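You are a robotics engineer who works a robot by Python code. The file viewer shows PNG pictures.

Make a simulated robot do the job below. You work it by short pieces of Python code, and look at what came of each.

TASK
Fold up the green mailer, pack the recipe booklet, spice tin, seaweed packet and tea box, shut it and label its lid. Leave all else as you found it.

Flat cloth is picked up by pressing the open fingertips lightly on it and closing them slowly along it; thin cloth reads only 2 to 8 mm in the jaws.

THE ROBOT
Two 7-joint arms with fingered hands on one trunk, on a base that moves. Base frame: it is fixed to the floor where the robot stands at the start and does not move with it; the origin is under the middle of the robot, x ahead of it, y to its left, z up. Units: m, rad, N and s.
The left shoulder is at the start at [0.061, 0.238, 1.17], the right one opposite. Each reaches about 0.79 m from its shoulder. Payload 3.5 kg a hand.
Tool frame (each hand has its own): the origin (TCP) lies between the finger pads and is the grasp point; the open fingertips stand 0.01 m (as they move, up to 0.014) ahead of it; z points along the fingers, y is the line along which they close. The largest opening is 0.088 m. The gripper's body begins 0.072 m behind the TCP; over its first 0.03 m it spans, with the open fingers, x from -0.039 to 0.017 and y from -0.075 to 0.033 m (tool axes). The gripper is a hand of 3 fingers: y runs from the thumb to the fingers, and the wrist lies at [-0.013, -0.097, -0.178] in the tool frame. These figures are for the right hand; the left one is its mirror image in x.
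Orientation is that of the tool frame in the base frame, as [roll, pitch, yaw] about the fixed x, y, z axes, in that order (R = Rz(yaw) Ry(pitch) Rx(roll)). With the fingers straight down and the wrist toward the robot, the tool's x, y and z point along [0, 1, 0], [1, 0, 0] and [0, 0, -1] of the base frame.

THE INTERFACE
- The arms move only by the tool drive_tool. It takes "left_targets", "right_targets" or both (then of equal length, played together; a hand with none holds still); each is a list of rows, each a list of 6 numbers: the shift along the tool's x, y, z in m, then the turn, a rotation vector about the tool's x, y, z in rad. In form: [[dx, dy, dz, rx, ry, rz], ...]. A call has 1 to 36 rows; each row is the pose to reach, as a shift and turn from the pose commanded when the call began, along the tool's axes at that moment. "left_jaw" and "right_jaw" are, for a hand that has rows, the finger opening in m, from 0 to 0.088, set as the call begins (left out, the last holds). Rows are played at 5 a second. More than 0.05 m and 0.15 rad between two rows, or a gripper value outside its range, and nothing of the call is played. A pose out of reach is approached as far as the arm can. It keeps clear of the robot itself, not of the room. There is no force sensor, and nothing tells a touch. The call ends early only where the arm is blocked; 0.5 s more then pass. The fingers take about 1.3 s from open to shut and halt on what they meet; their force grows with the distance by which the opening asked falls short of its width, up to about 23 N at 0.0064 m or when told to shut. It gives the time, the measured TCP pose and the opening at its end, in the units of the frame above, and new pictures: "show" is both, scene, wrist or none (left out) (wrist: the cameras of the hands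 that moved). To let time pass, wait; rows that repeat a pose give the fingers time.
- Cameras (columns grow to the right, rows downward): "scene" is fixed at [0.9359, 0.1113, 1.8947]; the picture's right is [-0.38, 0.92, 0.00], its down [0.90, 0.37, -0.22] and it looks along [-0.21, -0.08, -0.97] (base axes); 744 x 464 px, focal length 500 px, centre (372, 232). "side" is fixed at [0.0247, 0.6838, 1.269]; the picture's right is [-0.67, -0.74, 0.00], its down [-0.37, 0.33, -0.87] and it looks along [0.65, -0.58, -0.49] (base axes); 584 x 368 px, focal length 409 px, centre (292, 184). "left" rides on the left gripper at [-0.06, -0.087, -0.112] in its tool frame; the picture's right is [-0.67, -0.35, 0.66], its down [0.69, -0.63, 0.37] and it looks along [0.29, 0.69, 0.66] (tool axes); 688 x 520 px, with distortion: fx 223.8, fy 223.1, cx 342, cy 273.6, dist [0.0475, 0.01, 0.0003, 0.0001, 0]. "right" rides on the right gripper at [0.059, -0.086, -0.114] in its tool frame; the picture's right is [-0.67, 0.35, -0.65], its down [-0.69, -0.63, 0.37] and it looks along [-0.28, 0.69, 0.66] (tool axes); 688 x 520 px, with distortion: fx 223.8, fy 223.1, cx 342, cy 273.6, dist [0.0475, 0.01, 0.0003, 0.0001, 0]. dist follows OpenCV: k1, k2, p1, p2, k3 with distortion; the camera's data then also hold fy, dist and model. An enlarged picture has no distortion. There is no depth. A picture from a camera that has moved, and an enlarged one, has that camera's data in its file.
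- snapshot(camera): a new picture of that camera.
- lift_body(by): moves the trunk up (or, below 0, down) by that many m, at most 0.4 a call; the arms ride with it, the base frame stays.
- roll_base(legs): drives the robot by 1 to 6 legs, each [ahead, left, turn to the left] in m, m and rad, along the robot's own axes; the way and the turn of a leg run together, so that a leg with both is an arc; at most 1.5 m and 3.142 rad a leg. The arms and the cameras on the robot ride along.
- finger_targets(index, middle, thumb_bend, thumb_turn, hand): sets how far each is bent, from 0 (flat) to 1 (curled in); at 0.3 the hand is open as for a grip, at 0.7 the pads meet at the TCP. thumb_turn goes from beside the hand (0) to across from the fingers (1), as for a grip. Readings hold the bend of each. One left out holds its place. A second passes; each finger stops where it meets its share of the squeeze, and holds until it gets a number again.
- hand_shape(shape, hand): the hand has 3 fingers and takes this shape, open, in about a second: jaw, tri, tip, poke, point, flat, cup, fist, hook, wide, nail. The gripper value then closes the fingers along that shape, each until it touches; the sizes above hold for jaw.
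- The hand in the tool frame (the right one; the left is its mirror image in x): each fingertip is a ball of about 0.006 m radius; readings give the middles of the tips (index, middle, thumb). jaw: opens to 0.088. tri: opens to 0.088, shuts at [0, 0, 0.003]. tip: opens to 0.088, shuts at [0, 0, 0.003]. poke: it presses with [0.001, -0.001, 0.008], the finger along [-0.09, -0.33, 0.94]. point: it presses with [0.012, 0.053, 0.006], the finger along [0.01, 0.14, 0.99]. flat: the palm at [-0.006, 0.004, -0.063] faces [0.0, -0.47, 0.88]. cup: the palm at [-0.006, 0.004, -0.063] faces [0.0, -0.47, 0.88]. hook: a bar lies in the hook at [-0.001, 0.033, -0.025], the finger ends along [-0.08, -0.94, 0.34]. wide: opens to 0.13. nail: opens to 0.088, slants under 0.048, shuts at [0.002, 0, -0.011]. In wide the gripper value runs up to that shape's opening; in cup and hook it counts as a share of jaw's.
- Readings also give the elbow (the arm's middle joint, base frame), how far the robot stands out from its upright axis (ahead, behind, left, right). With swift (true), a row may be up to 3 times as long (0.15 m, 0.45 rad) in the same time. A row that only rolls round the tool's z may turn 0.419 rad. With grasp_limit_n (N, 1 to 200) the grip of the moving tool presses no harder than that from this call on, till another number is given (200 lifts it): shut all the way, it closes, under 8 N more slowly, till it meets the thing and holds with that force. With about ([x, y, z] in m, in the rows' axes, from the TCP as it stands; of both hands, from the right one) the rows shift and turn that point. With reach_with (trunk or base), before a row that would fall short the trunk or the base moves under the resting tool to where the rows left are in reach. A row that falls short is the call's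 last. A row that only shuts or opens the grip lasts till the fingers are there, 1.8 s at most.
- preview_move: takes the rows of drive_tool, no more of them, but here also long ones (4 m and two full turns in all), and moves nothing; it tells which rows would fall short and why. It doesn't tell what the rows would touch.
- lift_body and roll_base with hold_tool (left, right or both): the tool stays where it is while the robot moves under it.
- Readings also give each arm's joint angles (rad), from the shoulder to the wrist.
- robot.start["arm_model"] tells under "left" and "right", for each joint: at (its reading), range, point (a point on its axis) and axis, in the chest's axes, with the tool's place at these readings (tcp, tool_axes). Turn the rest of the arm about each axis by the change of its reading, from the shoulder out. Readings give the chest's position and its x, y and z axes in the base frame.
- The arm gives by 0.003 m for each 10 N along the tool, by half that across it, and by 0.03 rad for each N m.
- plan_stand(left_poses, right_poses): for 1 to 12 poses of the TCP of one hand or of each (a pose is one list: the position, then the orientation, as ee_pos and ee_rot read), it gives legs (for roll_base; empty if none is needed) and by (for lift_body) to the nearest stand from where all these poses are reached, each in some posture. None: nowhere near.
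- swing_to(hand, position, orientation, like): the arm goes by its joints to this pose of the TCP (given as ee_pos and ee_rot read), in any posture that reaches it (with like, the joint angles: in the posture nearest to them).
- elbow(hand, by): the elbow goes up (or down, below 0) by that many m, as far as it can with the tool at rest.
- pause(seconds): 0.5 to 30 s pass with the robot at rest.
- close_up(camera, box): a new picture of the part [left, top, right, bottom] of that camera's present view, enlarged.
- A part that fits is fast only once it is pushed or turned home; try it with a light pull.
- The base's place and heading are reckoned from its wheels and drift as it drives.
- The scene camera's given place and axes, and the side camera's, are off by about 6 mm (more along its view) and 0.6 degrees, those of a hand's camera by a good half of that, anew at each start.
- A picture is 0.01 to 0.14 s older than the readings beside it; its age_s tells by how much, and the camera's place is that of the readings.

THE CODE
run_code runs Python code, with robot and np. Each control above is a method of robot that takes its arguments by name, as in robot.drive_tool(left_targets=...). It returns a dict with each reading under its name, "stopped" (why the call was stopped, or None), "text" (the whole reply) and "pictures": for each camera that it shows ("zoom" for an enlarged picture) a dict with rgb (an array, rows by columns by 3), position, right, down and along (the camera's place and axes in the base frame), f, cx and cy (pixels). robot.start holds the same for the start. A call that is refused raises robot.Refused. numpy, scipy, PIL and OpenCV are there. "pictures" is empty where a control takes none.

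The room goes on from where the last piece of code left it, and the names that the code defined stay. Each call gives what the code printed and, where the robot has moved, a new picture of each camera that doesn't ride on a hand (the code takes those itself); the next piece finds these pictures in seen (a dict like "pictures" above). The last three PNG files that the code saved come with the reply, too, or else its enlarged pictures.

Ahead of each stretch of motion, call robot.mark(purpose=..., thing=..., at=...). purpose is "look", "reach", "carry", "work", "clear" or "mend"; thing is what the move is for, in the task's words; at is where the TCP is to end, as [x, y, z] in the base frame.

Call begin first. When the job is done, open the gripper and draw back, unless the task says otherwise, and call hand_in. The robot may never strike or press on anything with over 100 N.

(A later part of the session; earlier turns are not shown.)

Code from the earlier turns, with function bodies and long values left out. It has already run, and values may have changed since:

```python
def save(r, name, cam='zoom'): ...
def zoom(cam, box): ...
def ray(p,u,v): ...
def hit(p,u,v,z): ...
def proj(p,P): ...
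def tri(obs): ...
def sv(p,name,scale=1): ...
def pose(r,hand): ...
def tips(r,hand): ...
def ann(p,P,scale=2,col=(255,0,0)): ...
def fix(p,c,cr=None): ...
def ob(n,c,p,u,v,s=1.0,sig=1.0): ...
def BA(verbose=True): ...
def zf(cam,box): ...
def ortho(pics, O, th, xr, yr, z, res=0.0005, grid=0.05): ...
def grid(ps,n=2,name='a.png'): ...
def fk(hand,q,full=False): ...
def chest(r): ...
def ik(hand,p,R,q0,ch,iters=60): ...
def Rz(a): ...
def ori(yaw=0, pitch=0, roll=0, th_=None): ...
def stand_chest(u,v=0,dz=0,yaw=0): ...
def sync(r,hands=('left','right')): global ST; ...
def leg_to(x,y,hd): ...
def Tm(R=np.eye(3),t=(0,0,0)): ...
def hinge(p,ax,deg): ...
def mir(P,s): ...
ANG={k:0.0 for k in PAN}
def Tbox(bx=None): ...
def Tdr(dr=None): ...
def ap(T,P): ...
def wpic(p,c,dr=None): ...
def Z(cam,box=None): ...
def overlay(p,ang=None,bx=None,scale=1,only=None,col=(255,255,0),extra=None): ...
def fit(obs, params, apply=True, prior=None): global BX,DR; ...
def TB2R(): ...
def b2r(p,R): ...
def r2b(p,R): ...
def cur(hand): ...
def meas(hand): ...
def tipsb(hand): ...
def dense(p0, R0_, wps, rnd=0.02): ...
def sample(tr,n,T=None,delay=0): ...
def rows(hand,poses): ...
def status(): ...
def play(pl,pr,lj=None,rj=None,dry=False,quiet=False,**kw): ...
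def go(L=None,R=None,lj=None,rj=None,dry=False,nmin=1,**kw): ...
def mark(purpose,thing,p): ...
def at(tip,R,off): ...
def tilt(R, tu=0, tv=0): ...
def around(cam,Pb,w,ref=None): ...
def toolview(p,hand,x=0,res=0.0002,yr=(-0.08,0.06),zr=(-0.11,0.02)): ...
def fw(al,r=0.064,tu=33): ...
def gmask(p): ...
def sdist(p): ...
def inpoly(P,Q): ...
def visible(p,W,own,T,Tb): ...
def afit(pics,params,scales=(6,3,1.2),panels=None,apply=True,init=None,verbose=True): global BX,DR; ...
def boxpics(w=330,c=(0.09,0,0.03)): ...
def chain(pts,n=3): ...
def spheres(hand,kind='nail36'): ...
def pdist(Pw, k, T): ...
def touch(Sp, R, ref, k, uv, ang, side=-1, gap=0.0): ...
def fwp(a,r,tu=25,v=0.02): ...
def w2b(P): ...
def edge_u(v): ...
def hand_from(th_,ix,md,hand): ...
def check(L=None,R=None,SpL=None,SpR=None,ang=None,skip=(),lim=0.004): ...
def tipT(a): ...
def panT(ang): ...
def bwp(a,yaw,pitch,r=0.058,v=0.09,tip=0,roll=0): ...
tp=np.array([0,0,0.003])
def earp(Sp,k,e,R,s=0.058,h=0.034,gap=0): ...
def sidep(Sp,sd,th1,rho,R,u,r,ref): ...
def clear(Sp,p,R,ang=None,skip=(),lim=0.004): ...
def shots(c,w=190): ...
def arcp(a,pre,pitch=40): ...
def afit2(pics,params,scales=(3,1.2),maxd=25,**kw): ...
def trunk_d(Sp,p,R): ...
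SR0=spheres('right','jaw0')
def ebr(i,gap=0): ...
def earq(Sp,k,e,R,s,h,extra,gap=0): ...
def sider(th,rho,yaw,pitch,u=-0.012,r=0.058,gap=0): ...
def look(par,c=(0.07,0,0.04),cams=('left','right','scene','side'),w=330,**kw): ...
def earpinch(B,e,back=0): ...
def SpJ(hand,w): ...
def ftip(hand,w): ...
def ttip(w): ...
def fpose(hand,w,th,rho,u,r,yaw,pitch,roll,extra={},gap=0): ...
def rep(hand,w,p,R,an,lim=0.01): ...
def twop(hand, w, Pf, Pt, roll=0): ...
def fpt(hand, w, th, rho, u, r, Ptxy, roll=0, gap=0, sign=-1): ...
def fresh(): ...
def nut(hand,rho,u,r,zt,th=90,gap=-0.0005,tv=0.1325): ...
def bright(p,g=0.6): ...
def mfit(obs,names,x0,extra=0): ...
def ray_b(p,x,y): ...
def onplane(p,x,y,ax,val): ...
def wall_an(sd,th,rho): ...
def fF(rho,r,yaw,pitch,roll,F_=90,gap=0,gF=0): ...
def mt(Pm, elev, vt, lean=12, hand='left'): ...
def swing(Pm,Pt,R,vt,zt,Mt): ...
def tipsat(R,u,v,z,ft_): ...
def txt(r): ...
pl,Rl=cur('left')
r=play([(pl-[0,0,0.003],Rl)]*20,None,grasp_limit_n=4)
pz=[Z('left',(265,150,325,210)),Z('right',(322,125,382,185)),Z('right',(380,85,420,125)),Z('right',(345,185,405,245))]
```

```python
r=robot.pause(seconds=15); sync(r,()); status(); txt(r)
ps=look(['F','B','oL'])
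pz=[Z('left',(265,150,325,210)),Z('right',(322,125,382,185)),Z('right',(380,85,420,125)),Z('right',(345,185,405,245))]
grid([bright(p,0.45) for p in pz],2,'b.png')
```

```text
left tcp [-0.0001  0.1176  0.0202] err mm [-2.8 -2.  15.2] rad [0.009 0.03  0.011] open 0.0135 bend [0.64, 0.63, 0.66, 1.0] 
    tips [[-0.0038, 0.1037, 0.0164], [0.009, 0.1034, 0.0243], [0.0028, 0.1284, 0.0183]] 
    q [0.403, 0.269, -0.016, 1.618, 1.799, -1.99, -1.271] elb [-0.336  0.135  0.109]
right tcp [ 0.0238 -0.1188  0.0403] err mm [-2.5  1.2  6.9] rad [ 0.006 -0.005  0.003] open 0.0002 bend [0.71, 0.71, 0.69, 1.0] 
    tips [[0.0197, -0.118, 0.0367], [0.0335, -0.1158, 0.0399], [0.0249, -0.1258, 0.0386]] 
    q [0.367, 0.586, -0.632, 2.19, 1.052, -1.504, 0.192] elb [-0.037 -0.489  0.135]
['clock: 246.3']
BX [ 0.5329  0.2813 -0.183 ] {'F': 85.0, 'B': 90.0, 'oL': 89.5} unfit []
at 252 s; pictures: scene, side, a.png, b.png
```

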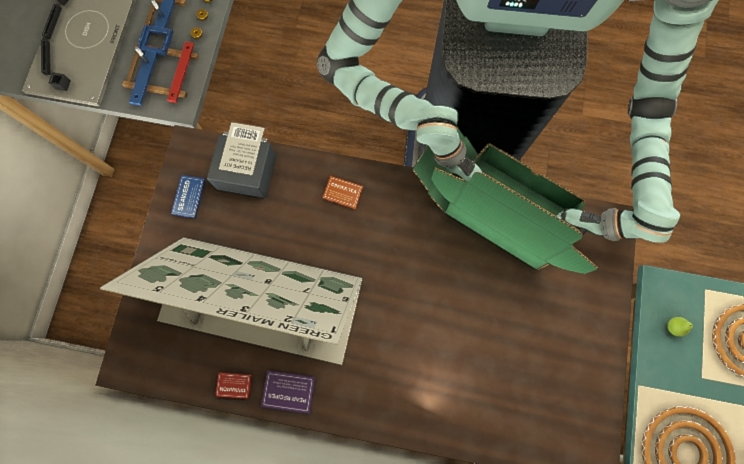

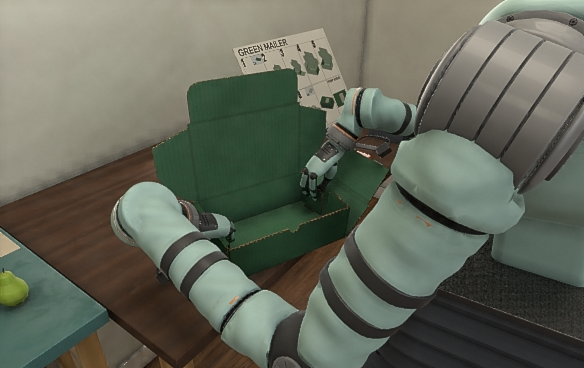

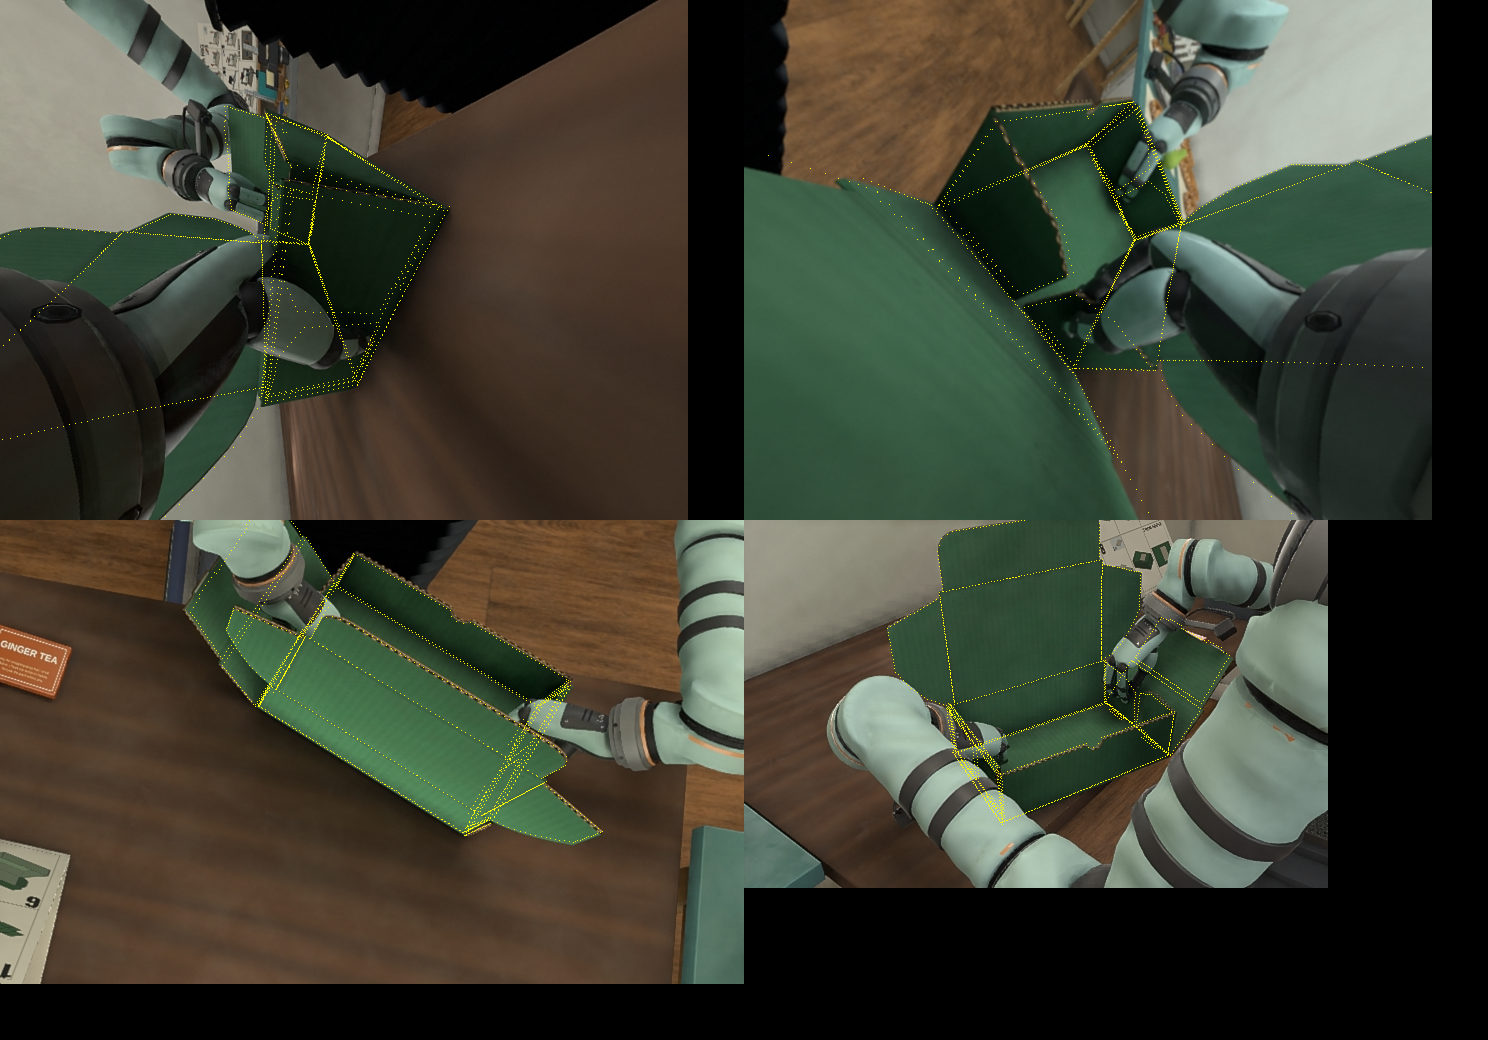

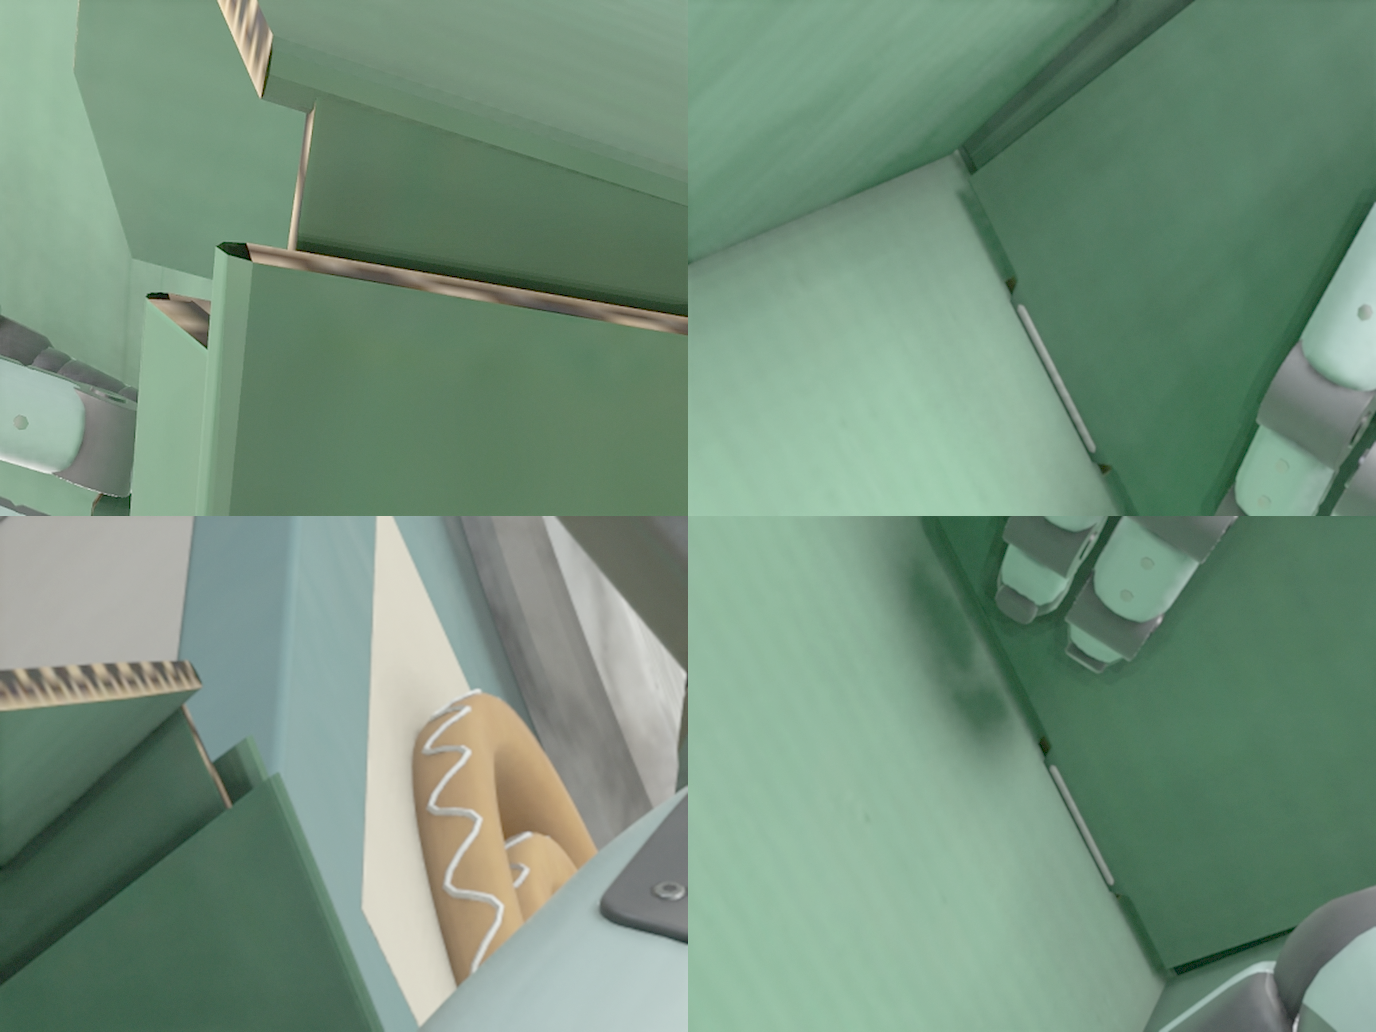

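```python
p=pz[0]; print('cam',ray_b(p,0,0)[0])
for nm,(x,y),v in(('outer top',(214,262),0.1235),('outer top2',(200,515),0.1235),('ridge',(145,305),0.1173),('ridge2',(133,510),0.1173),('ear top near hinge',(306,113),0.1218),('ear top at wall',(290,245),0.1218),('F top',(262,97),0.1218)):
    print(nm,(onplane(p,x,y,1,v)*1000).round(1))
pa=Z('right',(330,140,360,170)); pb=Z('right',(360,205,390,235))
grid([bright(q,0.4) for q in(pa,pb)],2,'b.png'); print(ray_b(pa,0,0)[0],pa['f'])
```

```text
cam [-0.1026  0.2083  0.0857]
outer top [-80.1 123.5  77.4]
outer top2 [-69.5 123.5  77.1]
ridge [-76.2 117.3  79.5]
ridge2 [-66.9 117.3  79.5]
ear top near hinge [-86.  121.8  74.2]
ear top at wall [-80.8 121.8  74.3]
F top [-86.2 121.8  75.9]
[-0.051  -0.2106  0.1423] 3470.9
at 254 s; pictures: b.png
```

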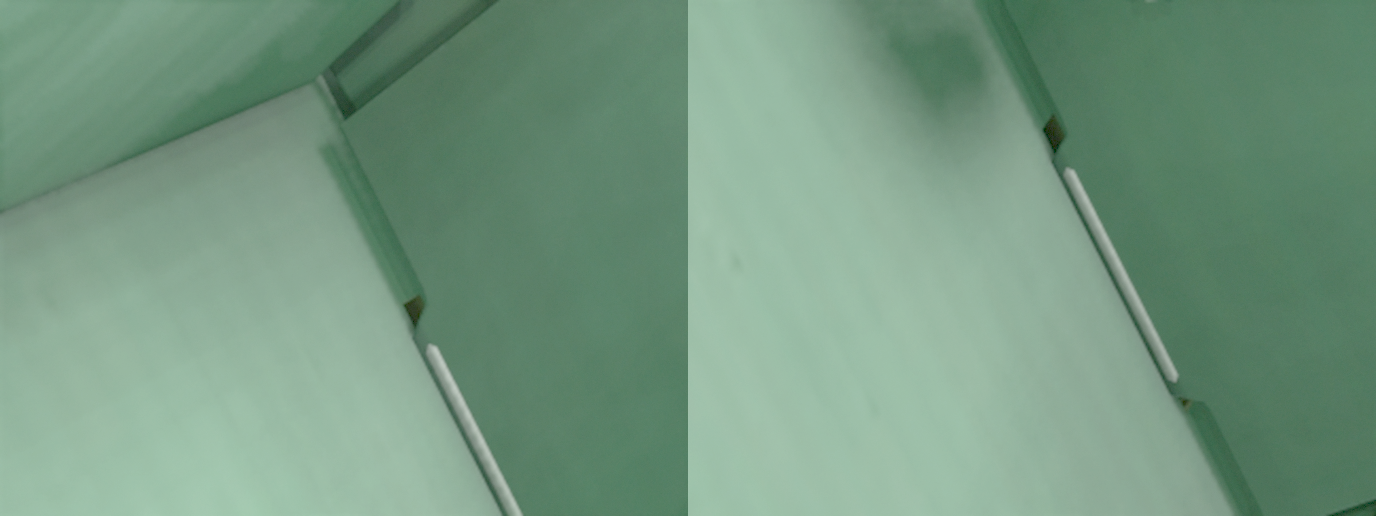

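```python
pl,Rl=cur('left')
r=play([(pl+[0.001,0.0005,0.005],Rl),(pl+[0.002,0.001,0.010],Rl)]+[(pl+[0.002,0.001,0.010],Rl)]*4,None,lj=0.0,grasp_limit_n=200); txt(r)
def tabs(extra=()):
    pz=[Z('left',(265,150,325,210)),Z('right',(330,140,360,170)),Z('right',(380,85,420,125)),Z('right',(360,205,390,235))]
    grid([bright(p,0.42) for p in pz],2,'b.png'); return pz
pz=tabs()
```

```text
6 rows; clock 257.7
left tcp [0.0013 0.1199 0.0225] err mm [-3.4 -0.8  7.5] rad [0.018 0.014 0.016] open 0.0101 bend [0.7, 0.7, 0.67, 1.0] 
    tips [[-0.0016, 0.1119, 0.0201], [0.0092, 0.1107, 0.0283], [0.0028, 0.1276, 0.0206]] 
    q [0.398, 0.265, -0.012, 1.632, 1.787, -1.977, -1.281] elb [-0.337  0.133  0.11 ]
right tcp [ 0.024  -0.1187  0.0402] err mm [-2.3  1.3  6.8] rad [ 0.004 -0.004  0.003] open 0.0002 bend [0.71, 0.71, 0.69, 1.0] 
    tips [[0.0199, -0.1179, 0.0366], [0.0337, -0.1157, 0.0398], [0.0251, -0.1257, 0.0385]] 
    q [0.367, 0.586, -0.632, 2.194, 1.054, -1.508, 0.195] elb [-0.037 -0.487  0.138]
['clock: 257.7']
at 258 s; pictures: scene, side, b.png
```

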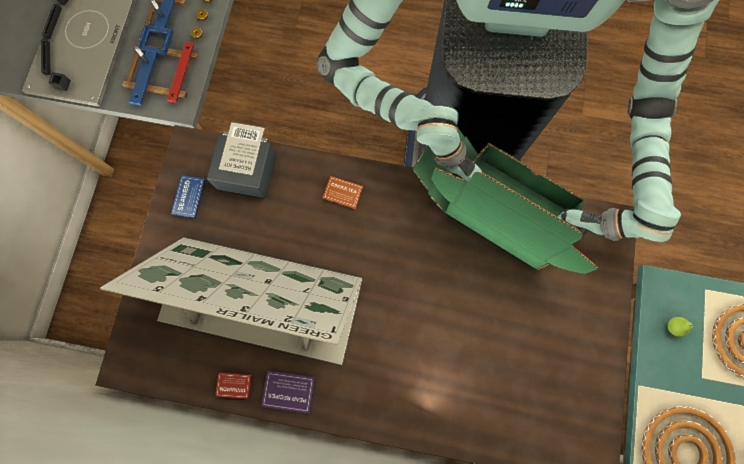

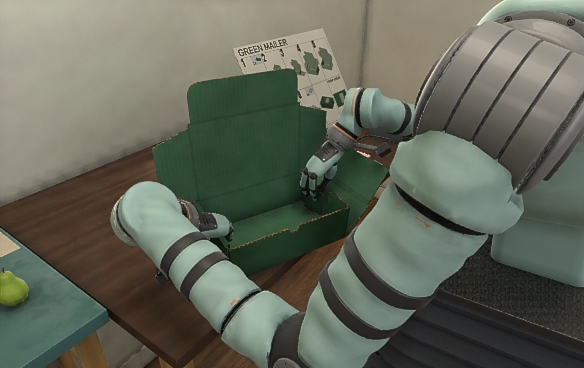

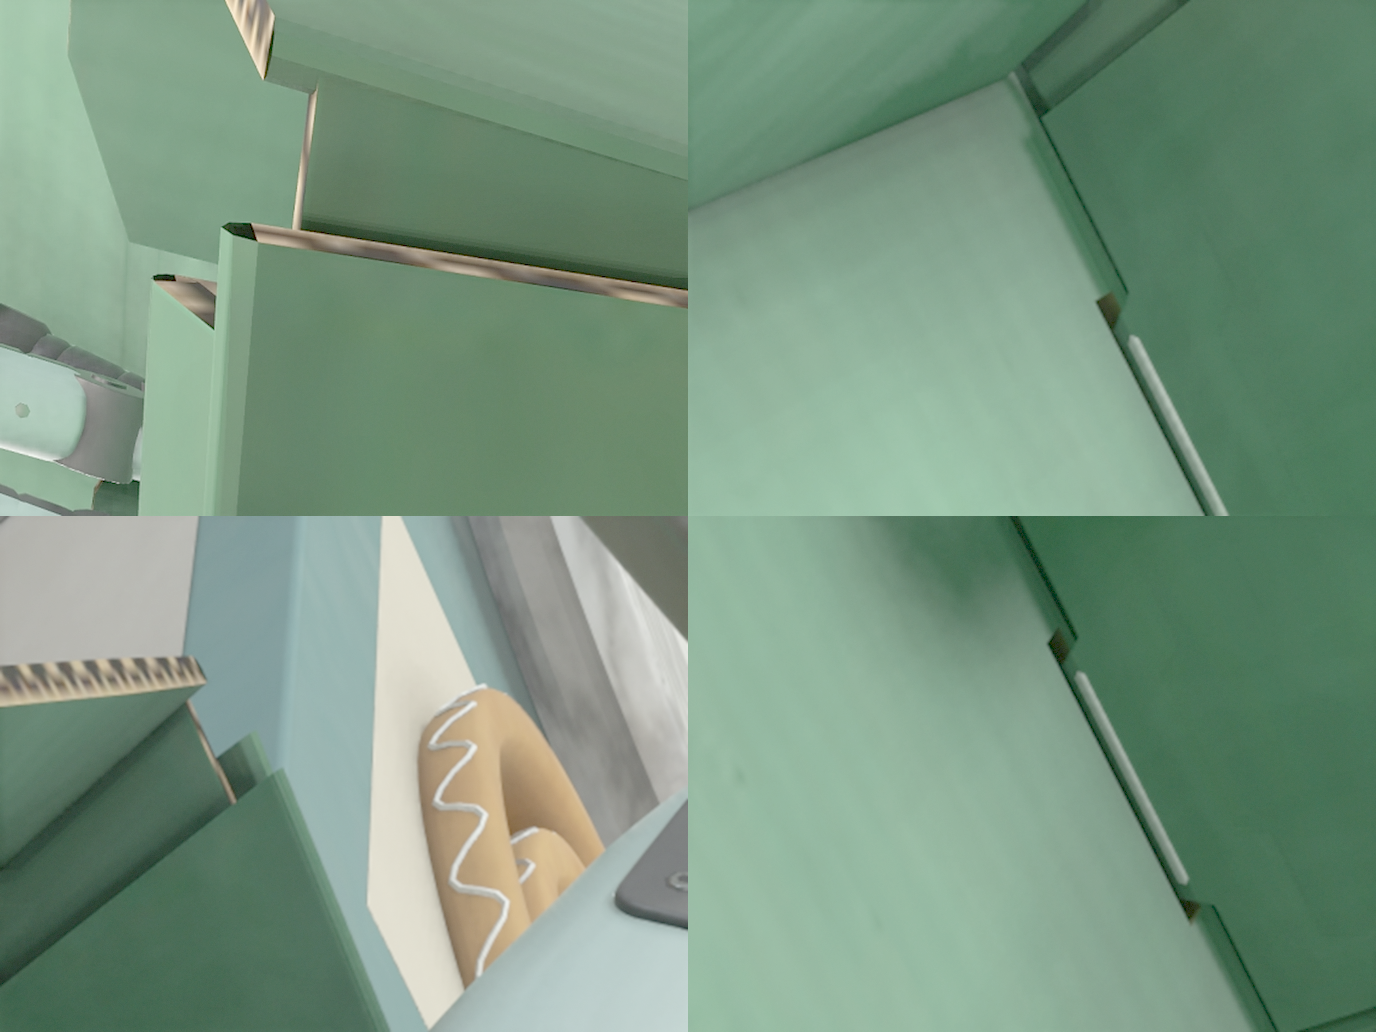

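```python
pl,Rl=cur('left')
r=play([(pl+[0,0,-0.004],Rl),(pl+[0,0,-0.008],Rl)]+[(pl+[0,0,-0.0115],Rl)]*5,None); txt(r)
pz=tabs()
```

```text
7 rows; clock 259.2
left tcp [0.0002 0.1187 0.0201] err mm [-4.5 -1.9 16.6] rad [0.017 0.029 0.022] open 0.0098 bend [0.71, 0.7, 0.67, 1.0] 
    tips [[-0.0027, 0.1107, 0.0178], [0.0083, 0.1097, 0.0258], [0.003, 0.1266, 0.019]] 
    q [0.403, 0.271, -0.019, 1.62, 1.787, -1.976, -1.272] elb [-0.337  0.136  0.111]
right tcp [ 0.0233 -0.1191  0.0402] err mm [-2.9  0.9  6.8] rad [ 0.006 -0.005  0.003] open 0.0002 bend [0.71, 0.71, 0.69, 1.0] 
    tips [[0.0177, -0.1161, 0.036], [0.033, -0.1161, 0.0398], [0.0245, -0.1261, 0.0385]] 
    q [0.367, 0.586, -0.632, 2.19, 1.052, -1.504, 0.192] elb [-0.036 -0.49   0.137]
['clock: 259.2']
at 259 s; pictures: scene, side, b.png
```

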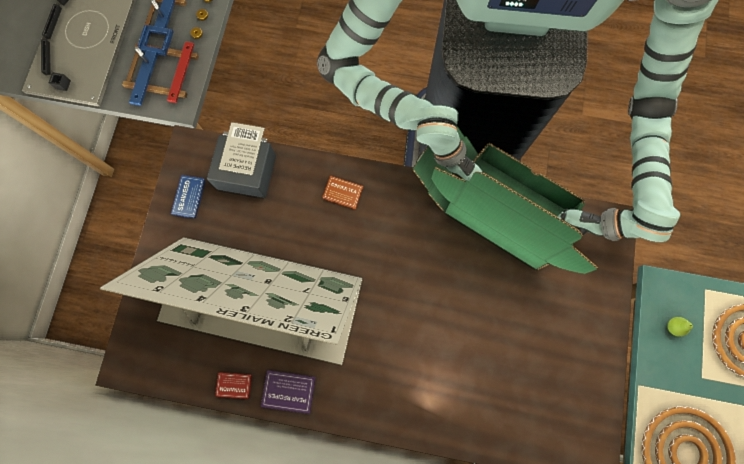

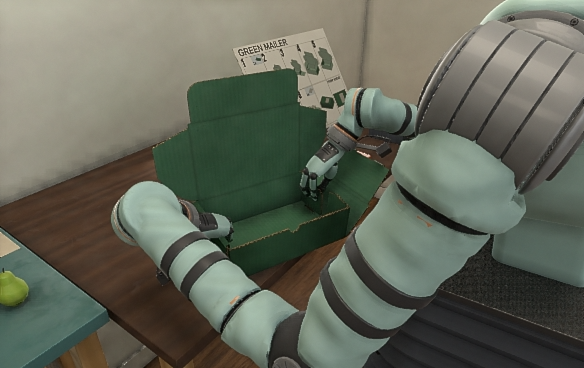

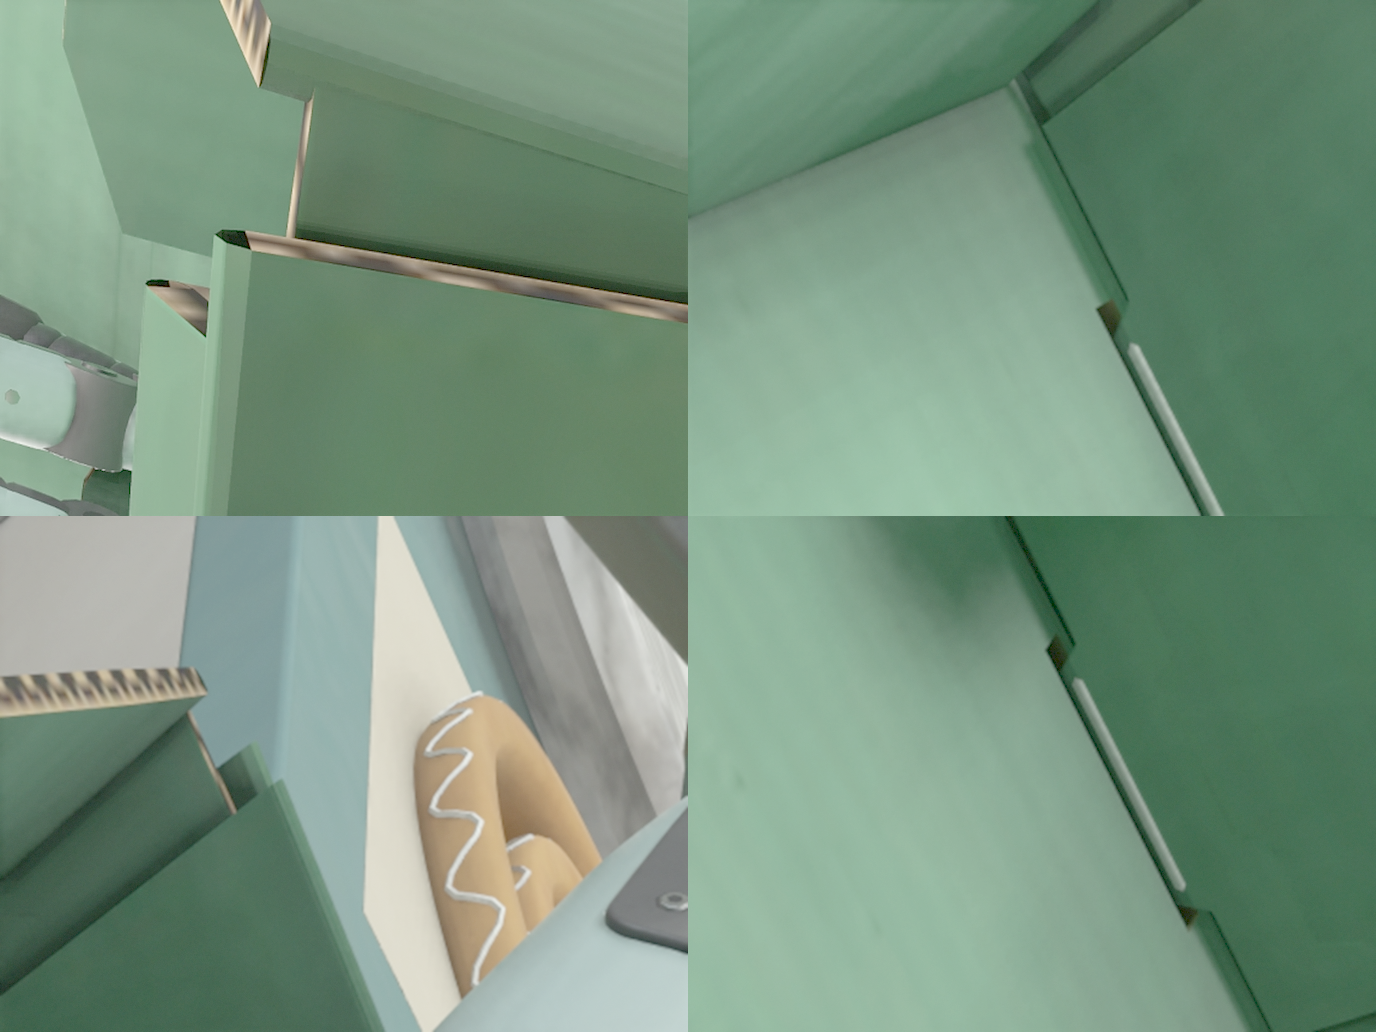

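```python
r=robot.pause(seconds=4); sync(r,()); status(); txt(r)
pz=tabs()
pa=Z('left',(235,215,315,295)); pb=Z('right',(385,110,455,180)); grid([bright(q,0.5) for q in(pa,pb)],2,'a.png')
```

```text
left tcp [0.0003 0.1187 0.0201] err mm [-4.4 -1.9 16.6] rad [0.017 0.027 0.018] open 0.0098 bend [0.71, 0.7, 0.67, 1.0] 
    tips [[-0.0026, 0.1107, 0.0178], [0.0083, 0.1096, 0.0258], [0.0031, 0.1265, 0.019]] 
    q [0.403, 0.269, -0.019, 1.62, 1.787, -1.976, -1.272] elb [-0.337  0.136  0.111]
right tcp [ 0.0224 -0.1195  0.0393] err mm [-3.9  0.5  5.9] rad [ 0.006 -0.005  0.003] open 0.0002 bend [0.71, 0.71, 0.69, 1.0] 
    tips [[0.0168, -0.1164, 0.0351], [0.0321, -0.1165, 0.0389], [0.0235, -0.1265, 0.0376]] 
    q [0.367, 0.586, -0.632, 2.19, 1.052, -1.504, 0.192] elb [-0.036 -0.49   0.137]
['clock: 263.2']
at 263 s; pictures: scene, side, b.png, a.png
```

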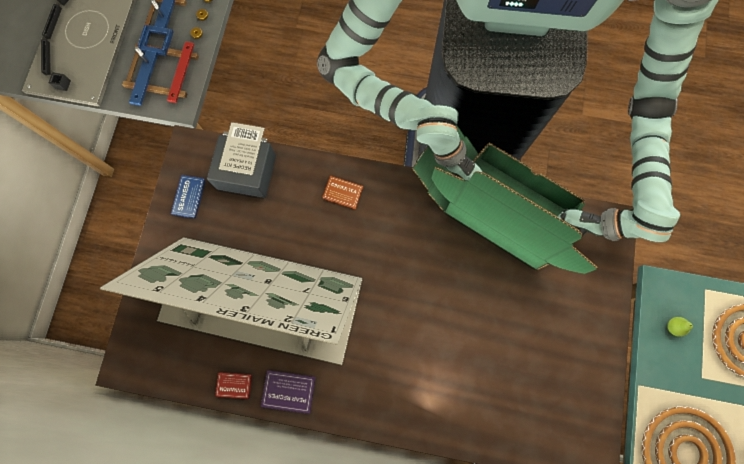

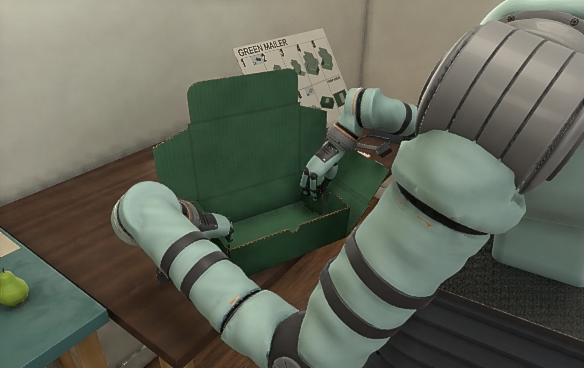

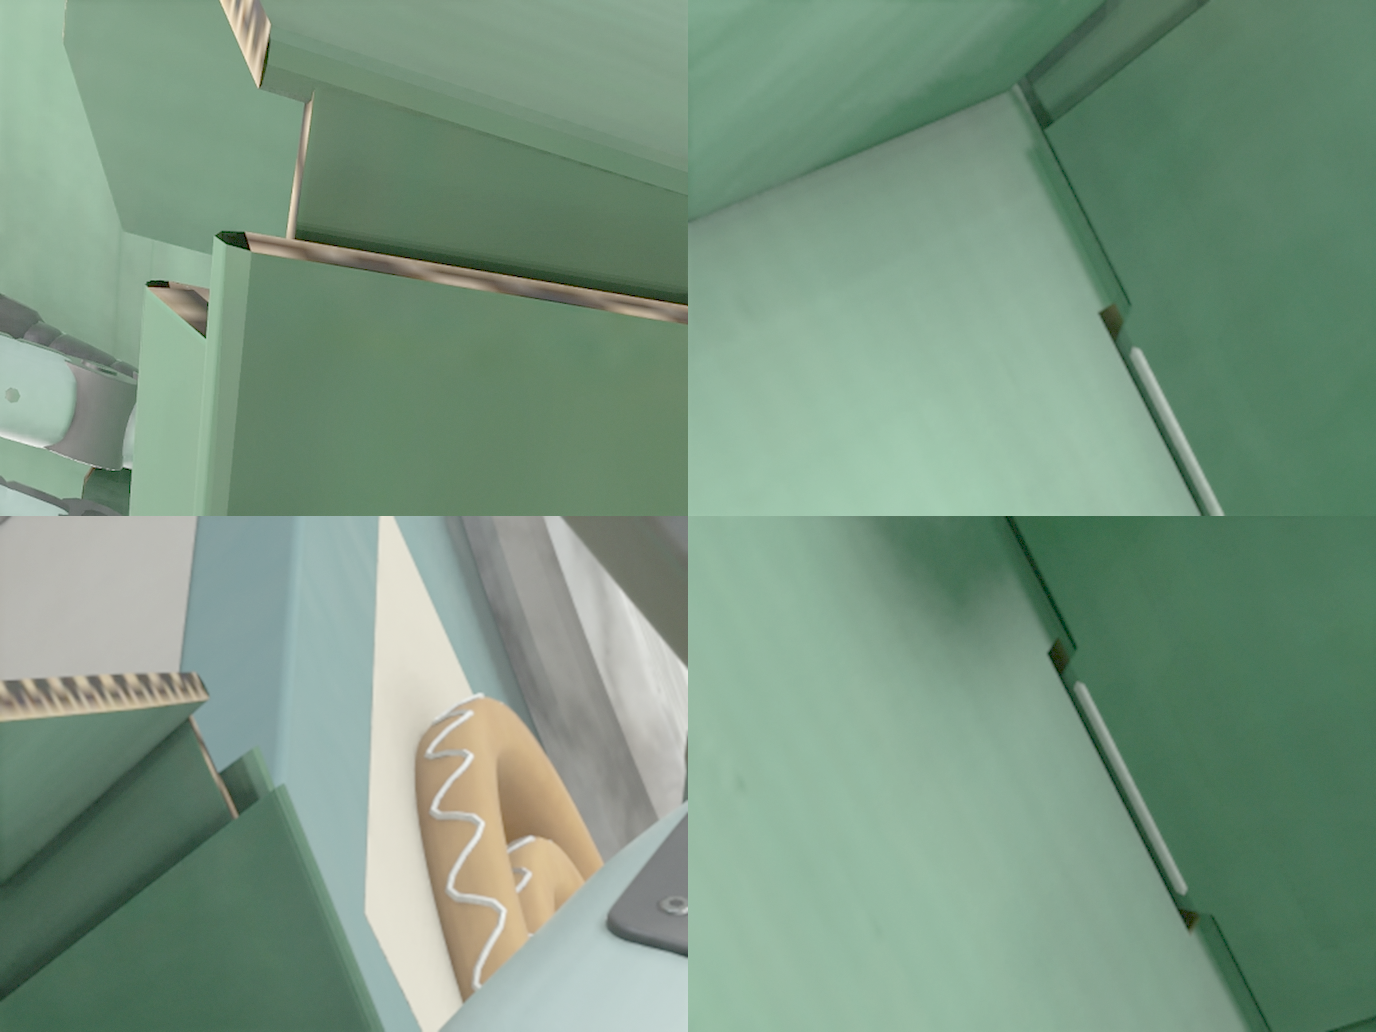

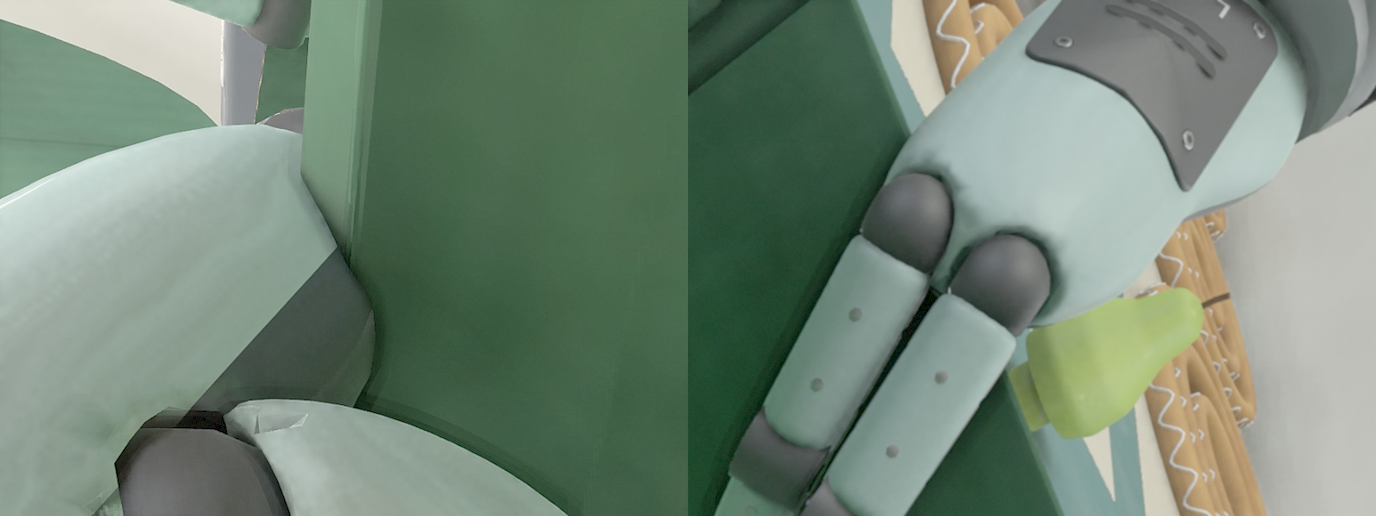

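```python
ANG.update({'sL':70,'iL':111,'oL':90,'F':85.3,'B':90,'eBR':88,'eFR':86,'oR':52})
SL8=SpJ('left',0.006); SR20=SpJ('right',0.02)
pr,Rr=cur('right'); prm,_=meas('right')
RF_=tilt(ori(72,10),14)
pF,_=touch(SR0,RF_,tp,'F',(-0.079-0.058,0.075),{'F':85.3}); print('F push',pF,clear(SR0,pF,RF_,lim=0.01),trunk_d(SR0,pF,RF_))
RT=tilt(ori(82,14),7); f0=np.array([-0.002,0.006,0.003])
pT=np.array([0.030,0.1165,0.0845])-RT@f0; print('top',pT,clear(SR0,pT,RT,lim=0.012),(pT+SR0[[9,19,29],:3]@RT.T).round(4))
wp1=[(prm+[-0.004,0.002,0.055],Rr,0.03),(np.array([-0.04,-0.05,0.115]),tilt(ori(85,6),10),0.045),(pF+[-0.018,-0.012,0.045],RF_,0.04),(pF+[-0.010,0,0.004],RF_,0.025,0.008),(pF+[0.009,0,0],RF_,0.006)]
check(None,wp1,SL8,SR0,skip=('eBR',),lim=0.006)
wp2=[(pF+[-0.006,0,0.012],RF_,0.015,0.006),(pF+[0.0,0.0,0.055],RF_,0.035),(np.array([0.0,0.06,0.125]),RT,0.04),(pT+[0,-0.01,0.028],RT,0.03),(pT+[0,0,0.006],RT,0.012)]
check(None,wp1+wp2,SL8,SR0,skip=('eBR','F'),lim=0.006)
go(None,wp1+wp2,dry=True)
```

```text
F push [-0.1034  0.0745  0.0578] {'F': (0.0, 26)} (0.02, 37)
top [0.027  0.1103 0.0856] {'eBL': (10.3, 19), 'oL': (4.5, 19), 'sL': (0.0, 19), 'iL': (1.2, 19)} [[0.0267 0.1043 0.0809]
 [0.0231 0.1175 0.0837]
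 [0.0369 0.1155 0.0853]]
0 L {} R {'iR': (1.0, 38)}
20 L {} R {'F': (5.2, 26)}
21 L {} R {'F': (2.5, 26)}
22 L {} R {'F': (-0.4, 26)}
23 L {} R {'F': (-3.2, 26)}
24 L {} R {'F': (-6.1, 26)}
25 L {} R {'F': (-7.0, 26)}
rows 13 hand-hand min 0.034
0 L {} R {'iR': (0.7, 38)}
rows 22 hand-hand min 0.032
22 rows every row is in reach
right fingertips at the last pose, as now bent (base frame): [[0.569, 0.394, 0.873], [0.583, 0.388, 0.874], [0.57, 0.383, 0.872]]
at 263 s; pictures: scene, side
```

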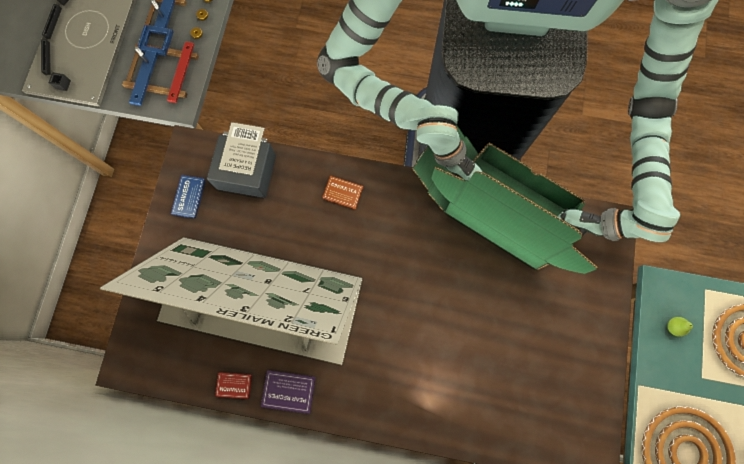

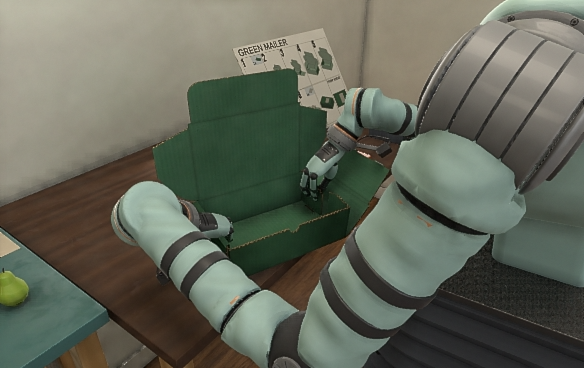

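```python
SR14=SpJ('right',0.014)
RF_=tilt(ori(90,8),5)
pF,_=touch(SR14,RF_,tp,'F',(-0.079-0.060,0.072),{'F':85.3}); print('F push',pF,clear(SR14,pF,RF_,lim=0.01),trunk_d(SR14,pF+[-0.012,0,0],RF_))
wp1=[(prm+[-0.004,0.002,0.055],Rr,0.03),(np.array([-0.04,-0.04,0.118]),tilt(ori(90,6),7),0.045),(pF+[-0.012,-0.012,0.042],RF_,0.04),(pF+[-0.009,0,0.003],RF_,0.025,0.006),(pF+[0.009,0,0],RF_,0.006)]
check(None,wp1,SL8,SR14,skip=('eBR',),lim=0.004)
pl,Rl=cur('left')
tr=dense(prm+[0,0,-0.001],Rr,wp1); tl=dense(pl,Rl,[(pl+[0.003,0.001,0.012],Rl,0.005)]); nr=int(np.ceil(tr[0][-1]))+1
mark('mend','mailer front wall',wp1[-1][0])
r=play(sample(tl,nr+2,3,2),sample(tr,nr+2,nr,2),rj=0.014); txt(r)
ps=look(['BX','F','B','oL','oR'])
pz=[Z('left',(265,150,325,210))]; grid([bright(p,0.42) for p in pz],1,'b.png')
```

```text
F push [-0.1013  0.0716  0.0601] {'F': (0.0, 26)} (0.043, 38)
0 L {} R {'iR': (0.7, 38)}
21 L {} R {'F': (2.3, 26)}
22 L {} R {'F': (-0.5, 26)}
23 L {} R {'F': (-3.3, 26)}
24 L {} R {'F': (-6.1, 26)}
25 L {} R {'F': (-7.0, 26)}
rows 13 hand-hand min 0.032
16 rows; clock 266.8
left tcp [0.0065 0.1219 0.0225] err mm [-1.3  0.3  7. ] rad [0.015 0.018 0.014] open 0.0098 bend [0.7, 0.68, 0.68, 1.0] 
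    tips [[0.0019, 0.113, 0.0197], [0.0127, 0.1117, 0.0261], [0.01, 0.1282, 0.0209]] 
    q [0.415, 0.272, -0.017, 1.613, 1.794, -1.972, -1.281] elb [-0.332  0.139  0.11 ]
right tcp [-0.0951  0.0704  0.0624] err mm [-2.8 -1.2  2.4] rad [ 0.001 -0.004  0.005] open 0.0131 bend [0.64, 0.63, 0.65, 1.0] 
    tips [[-0.1003, 0.0836, 0.0616], [-0.0864, 0.0839, 0.0629], [-0.0945, 0.0571, 0.058]] 
    q [0.778, 0.18, -1.066, 1.871, 0.759, -1.412, 0.738] elb [-0.012 -0.317  0.152]
['clock: 266.8']
BX [ 0.5337  0.2822 -0.2165] {'F': 87.5, 'B': 90.0, 'oL': 89.6, 'oR': 51.4} unfit []
at 267 s; pictures: scene, side, a.png, b.png
```

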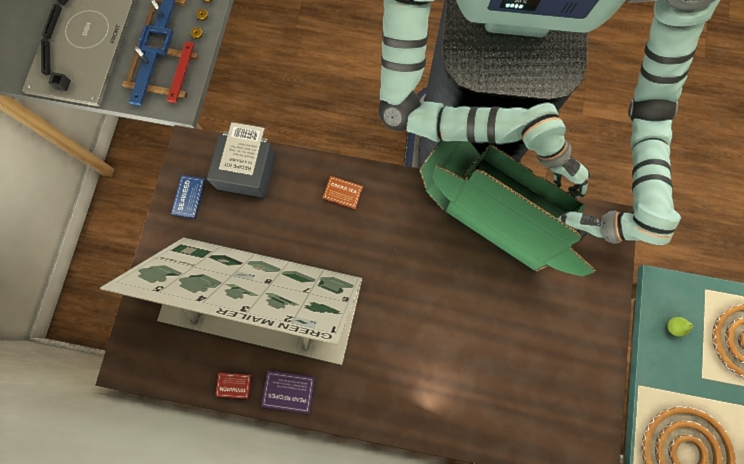

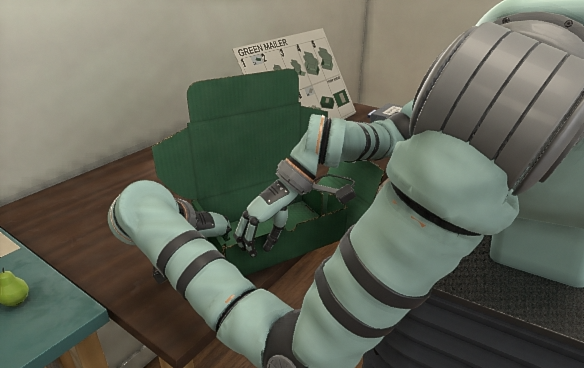

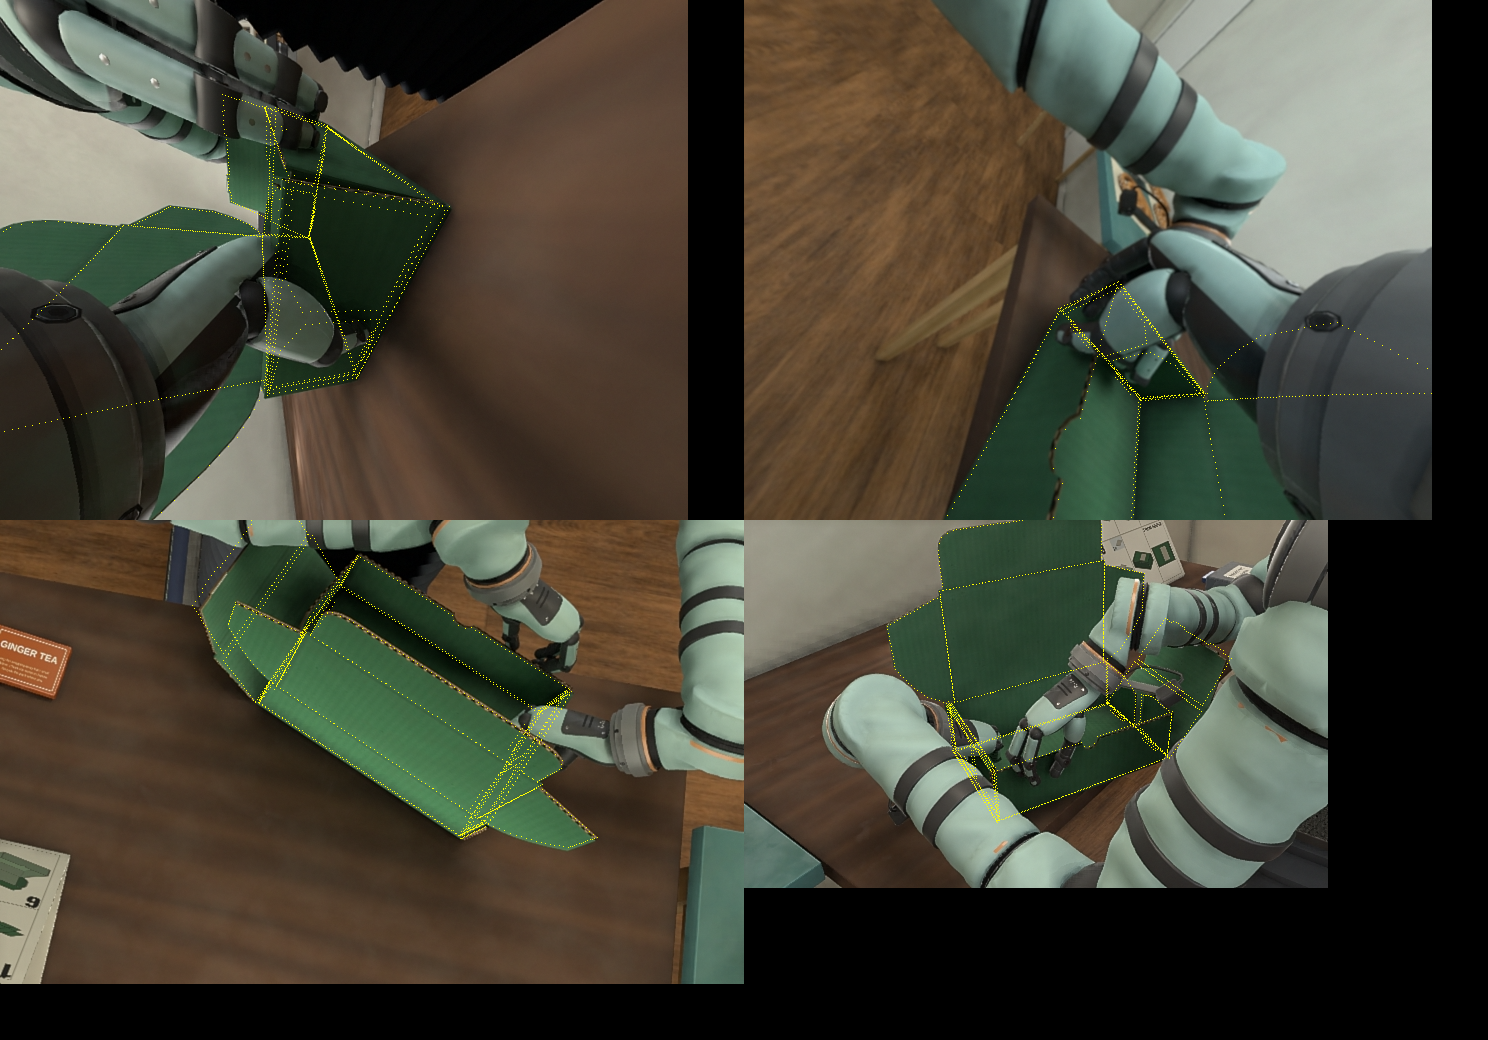

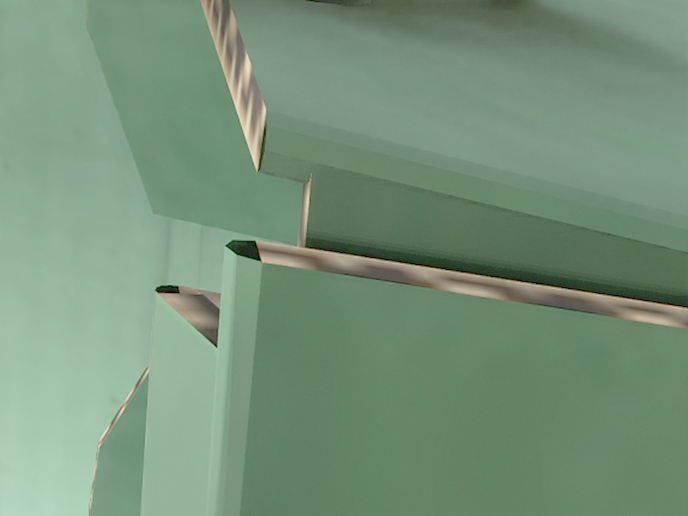

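```python
pl,Rl=cur('left')
mark('work','mailer left inner wall',pl+[0,0,-0.005])
r=play([(pl+[0,0,-0.004],Rl),(pl+[0,0,-0.007],Rl)]+[(pl+[0,0,-0.010],Rl)]*3,None); txt(r)
pz=[Z('left',(265,150,325,210)),Z('right',(340,340,440,420))]; grid([bright(p,0.42) for p in pz],2,'b.png')
```

```text
5 rows; clock 268.3
left tcp [0.0008 0.1216 0.02  ] err mm [-2.3  0.8 14.5] rad [0.013 0.027 0.018] open 0.0099 bend [0.7, 0.69, 0.67, 1.0] 
    tips [[-0.0029, 0.1138, 0.0176], [0.0094, 0.1118, 0.0246], [0.0038, 0.1283, 0.0191]] 
    q [0.419, 0.276, -0.023, 1.602, 1.792, -1.97, -1.278] elb [-0.339  0.129  0.113]
right tcp [-0.0982  0.0666  0.0615] err mm [-2.9 -0.8  1.5] rad [ 0.003 -0.007  0.005] open 0.0129 bend [0.64, 0.63, 0.64, 1.0] 
    tips [[-0.1039, 0.0796, 0.0607], [-0.0885, 0.0807, 0.0612], [-0.0971, 0.0533, 0.0571]] 
    q [0.777, 0.182, -1.066, 1.869, 0.757, -1.41, 0.737] elb [-0.002 -0.318  0.152]
['clock: 268.3']
at 268 s; pictures: scene, side, b.png
```

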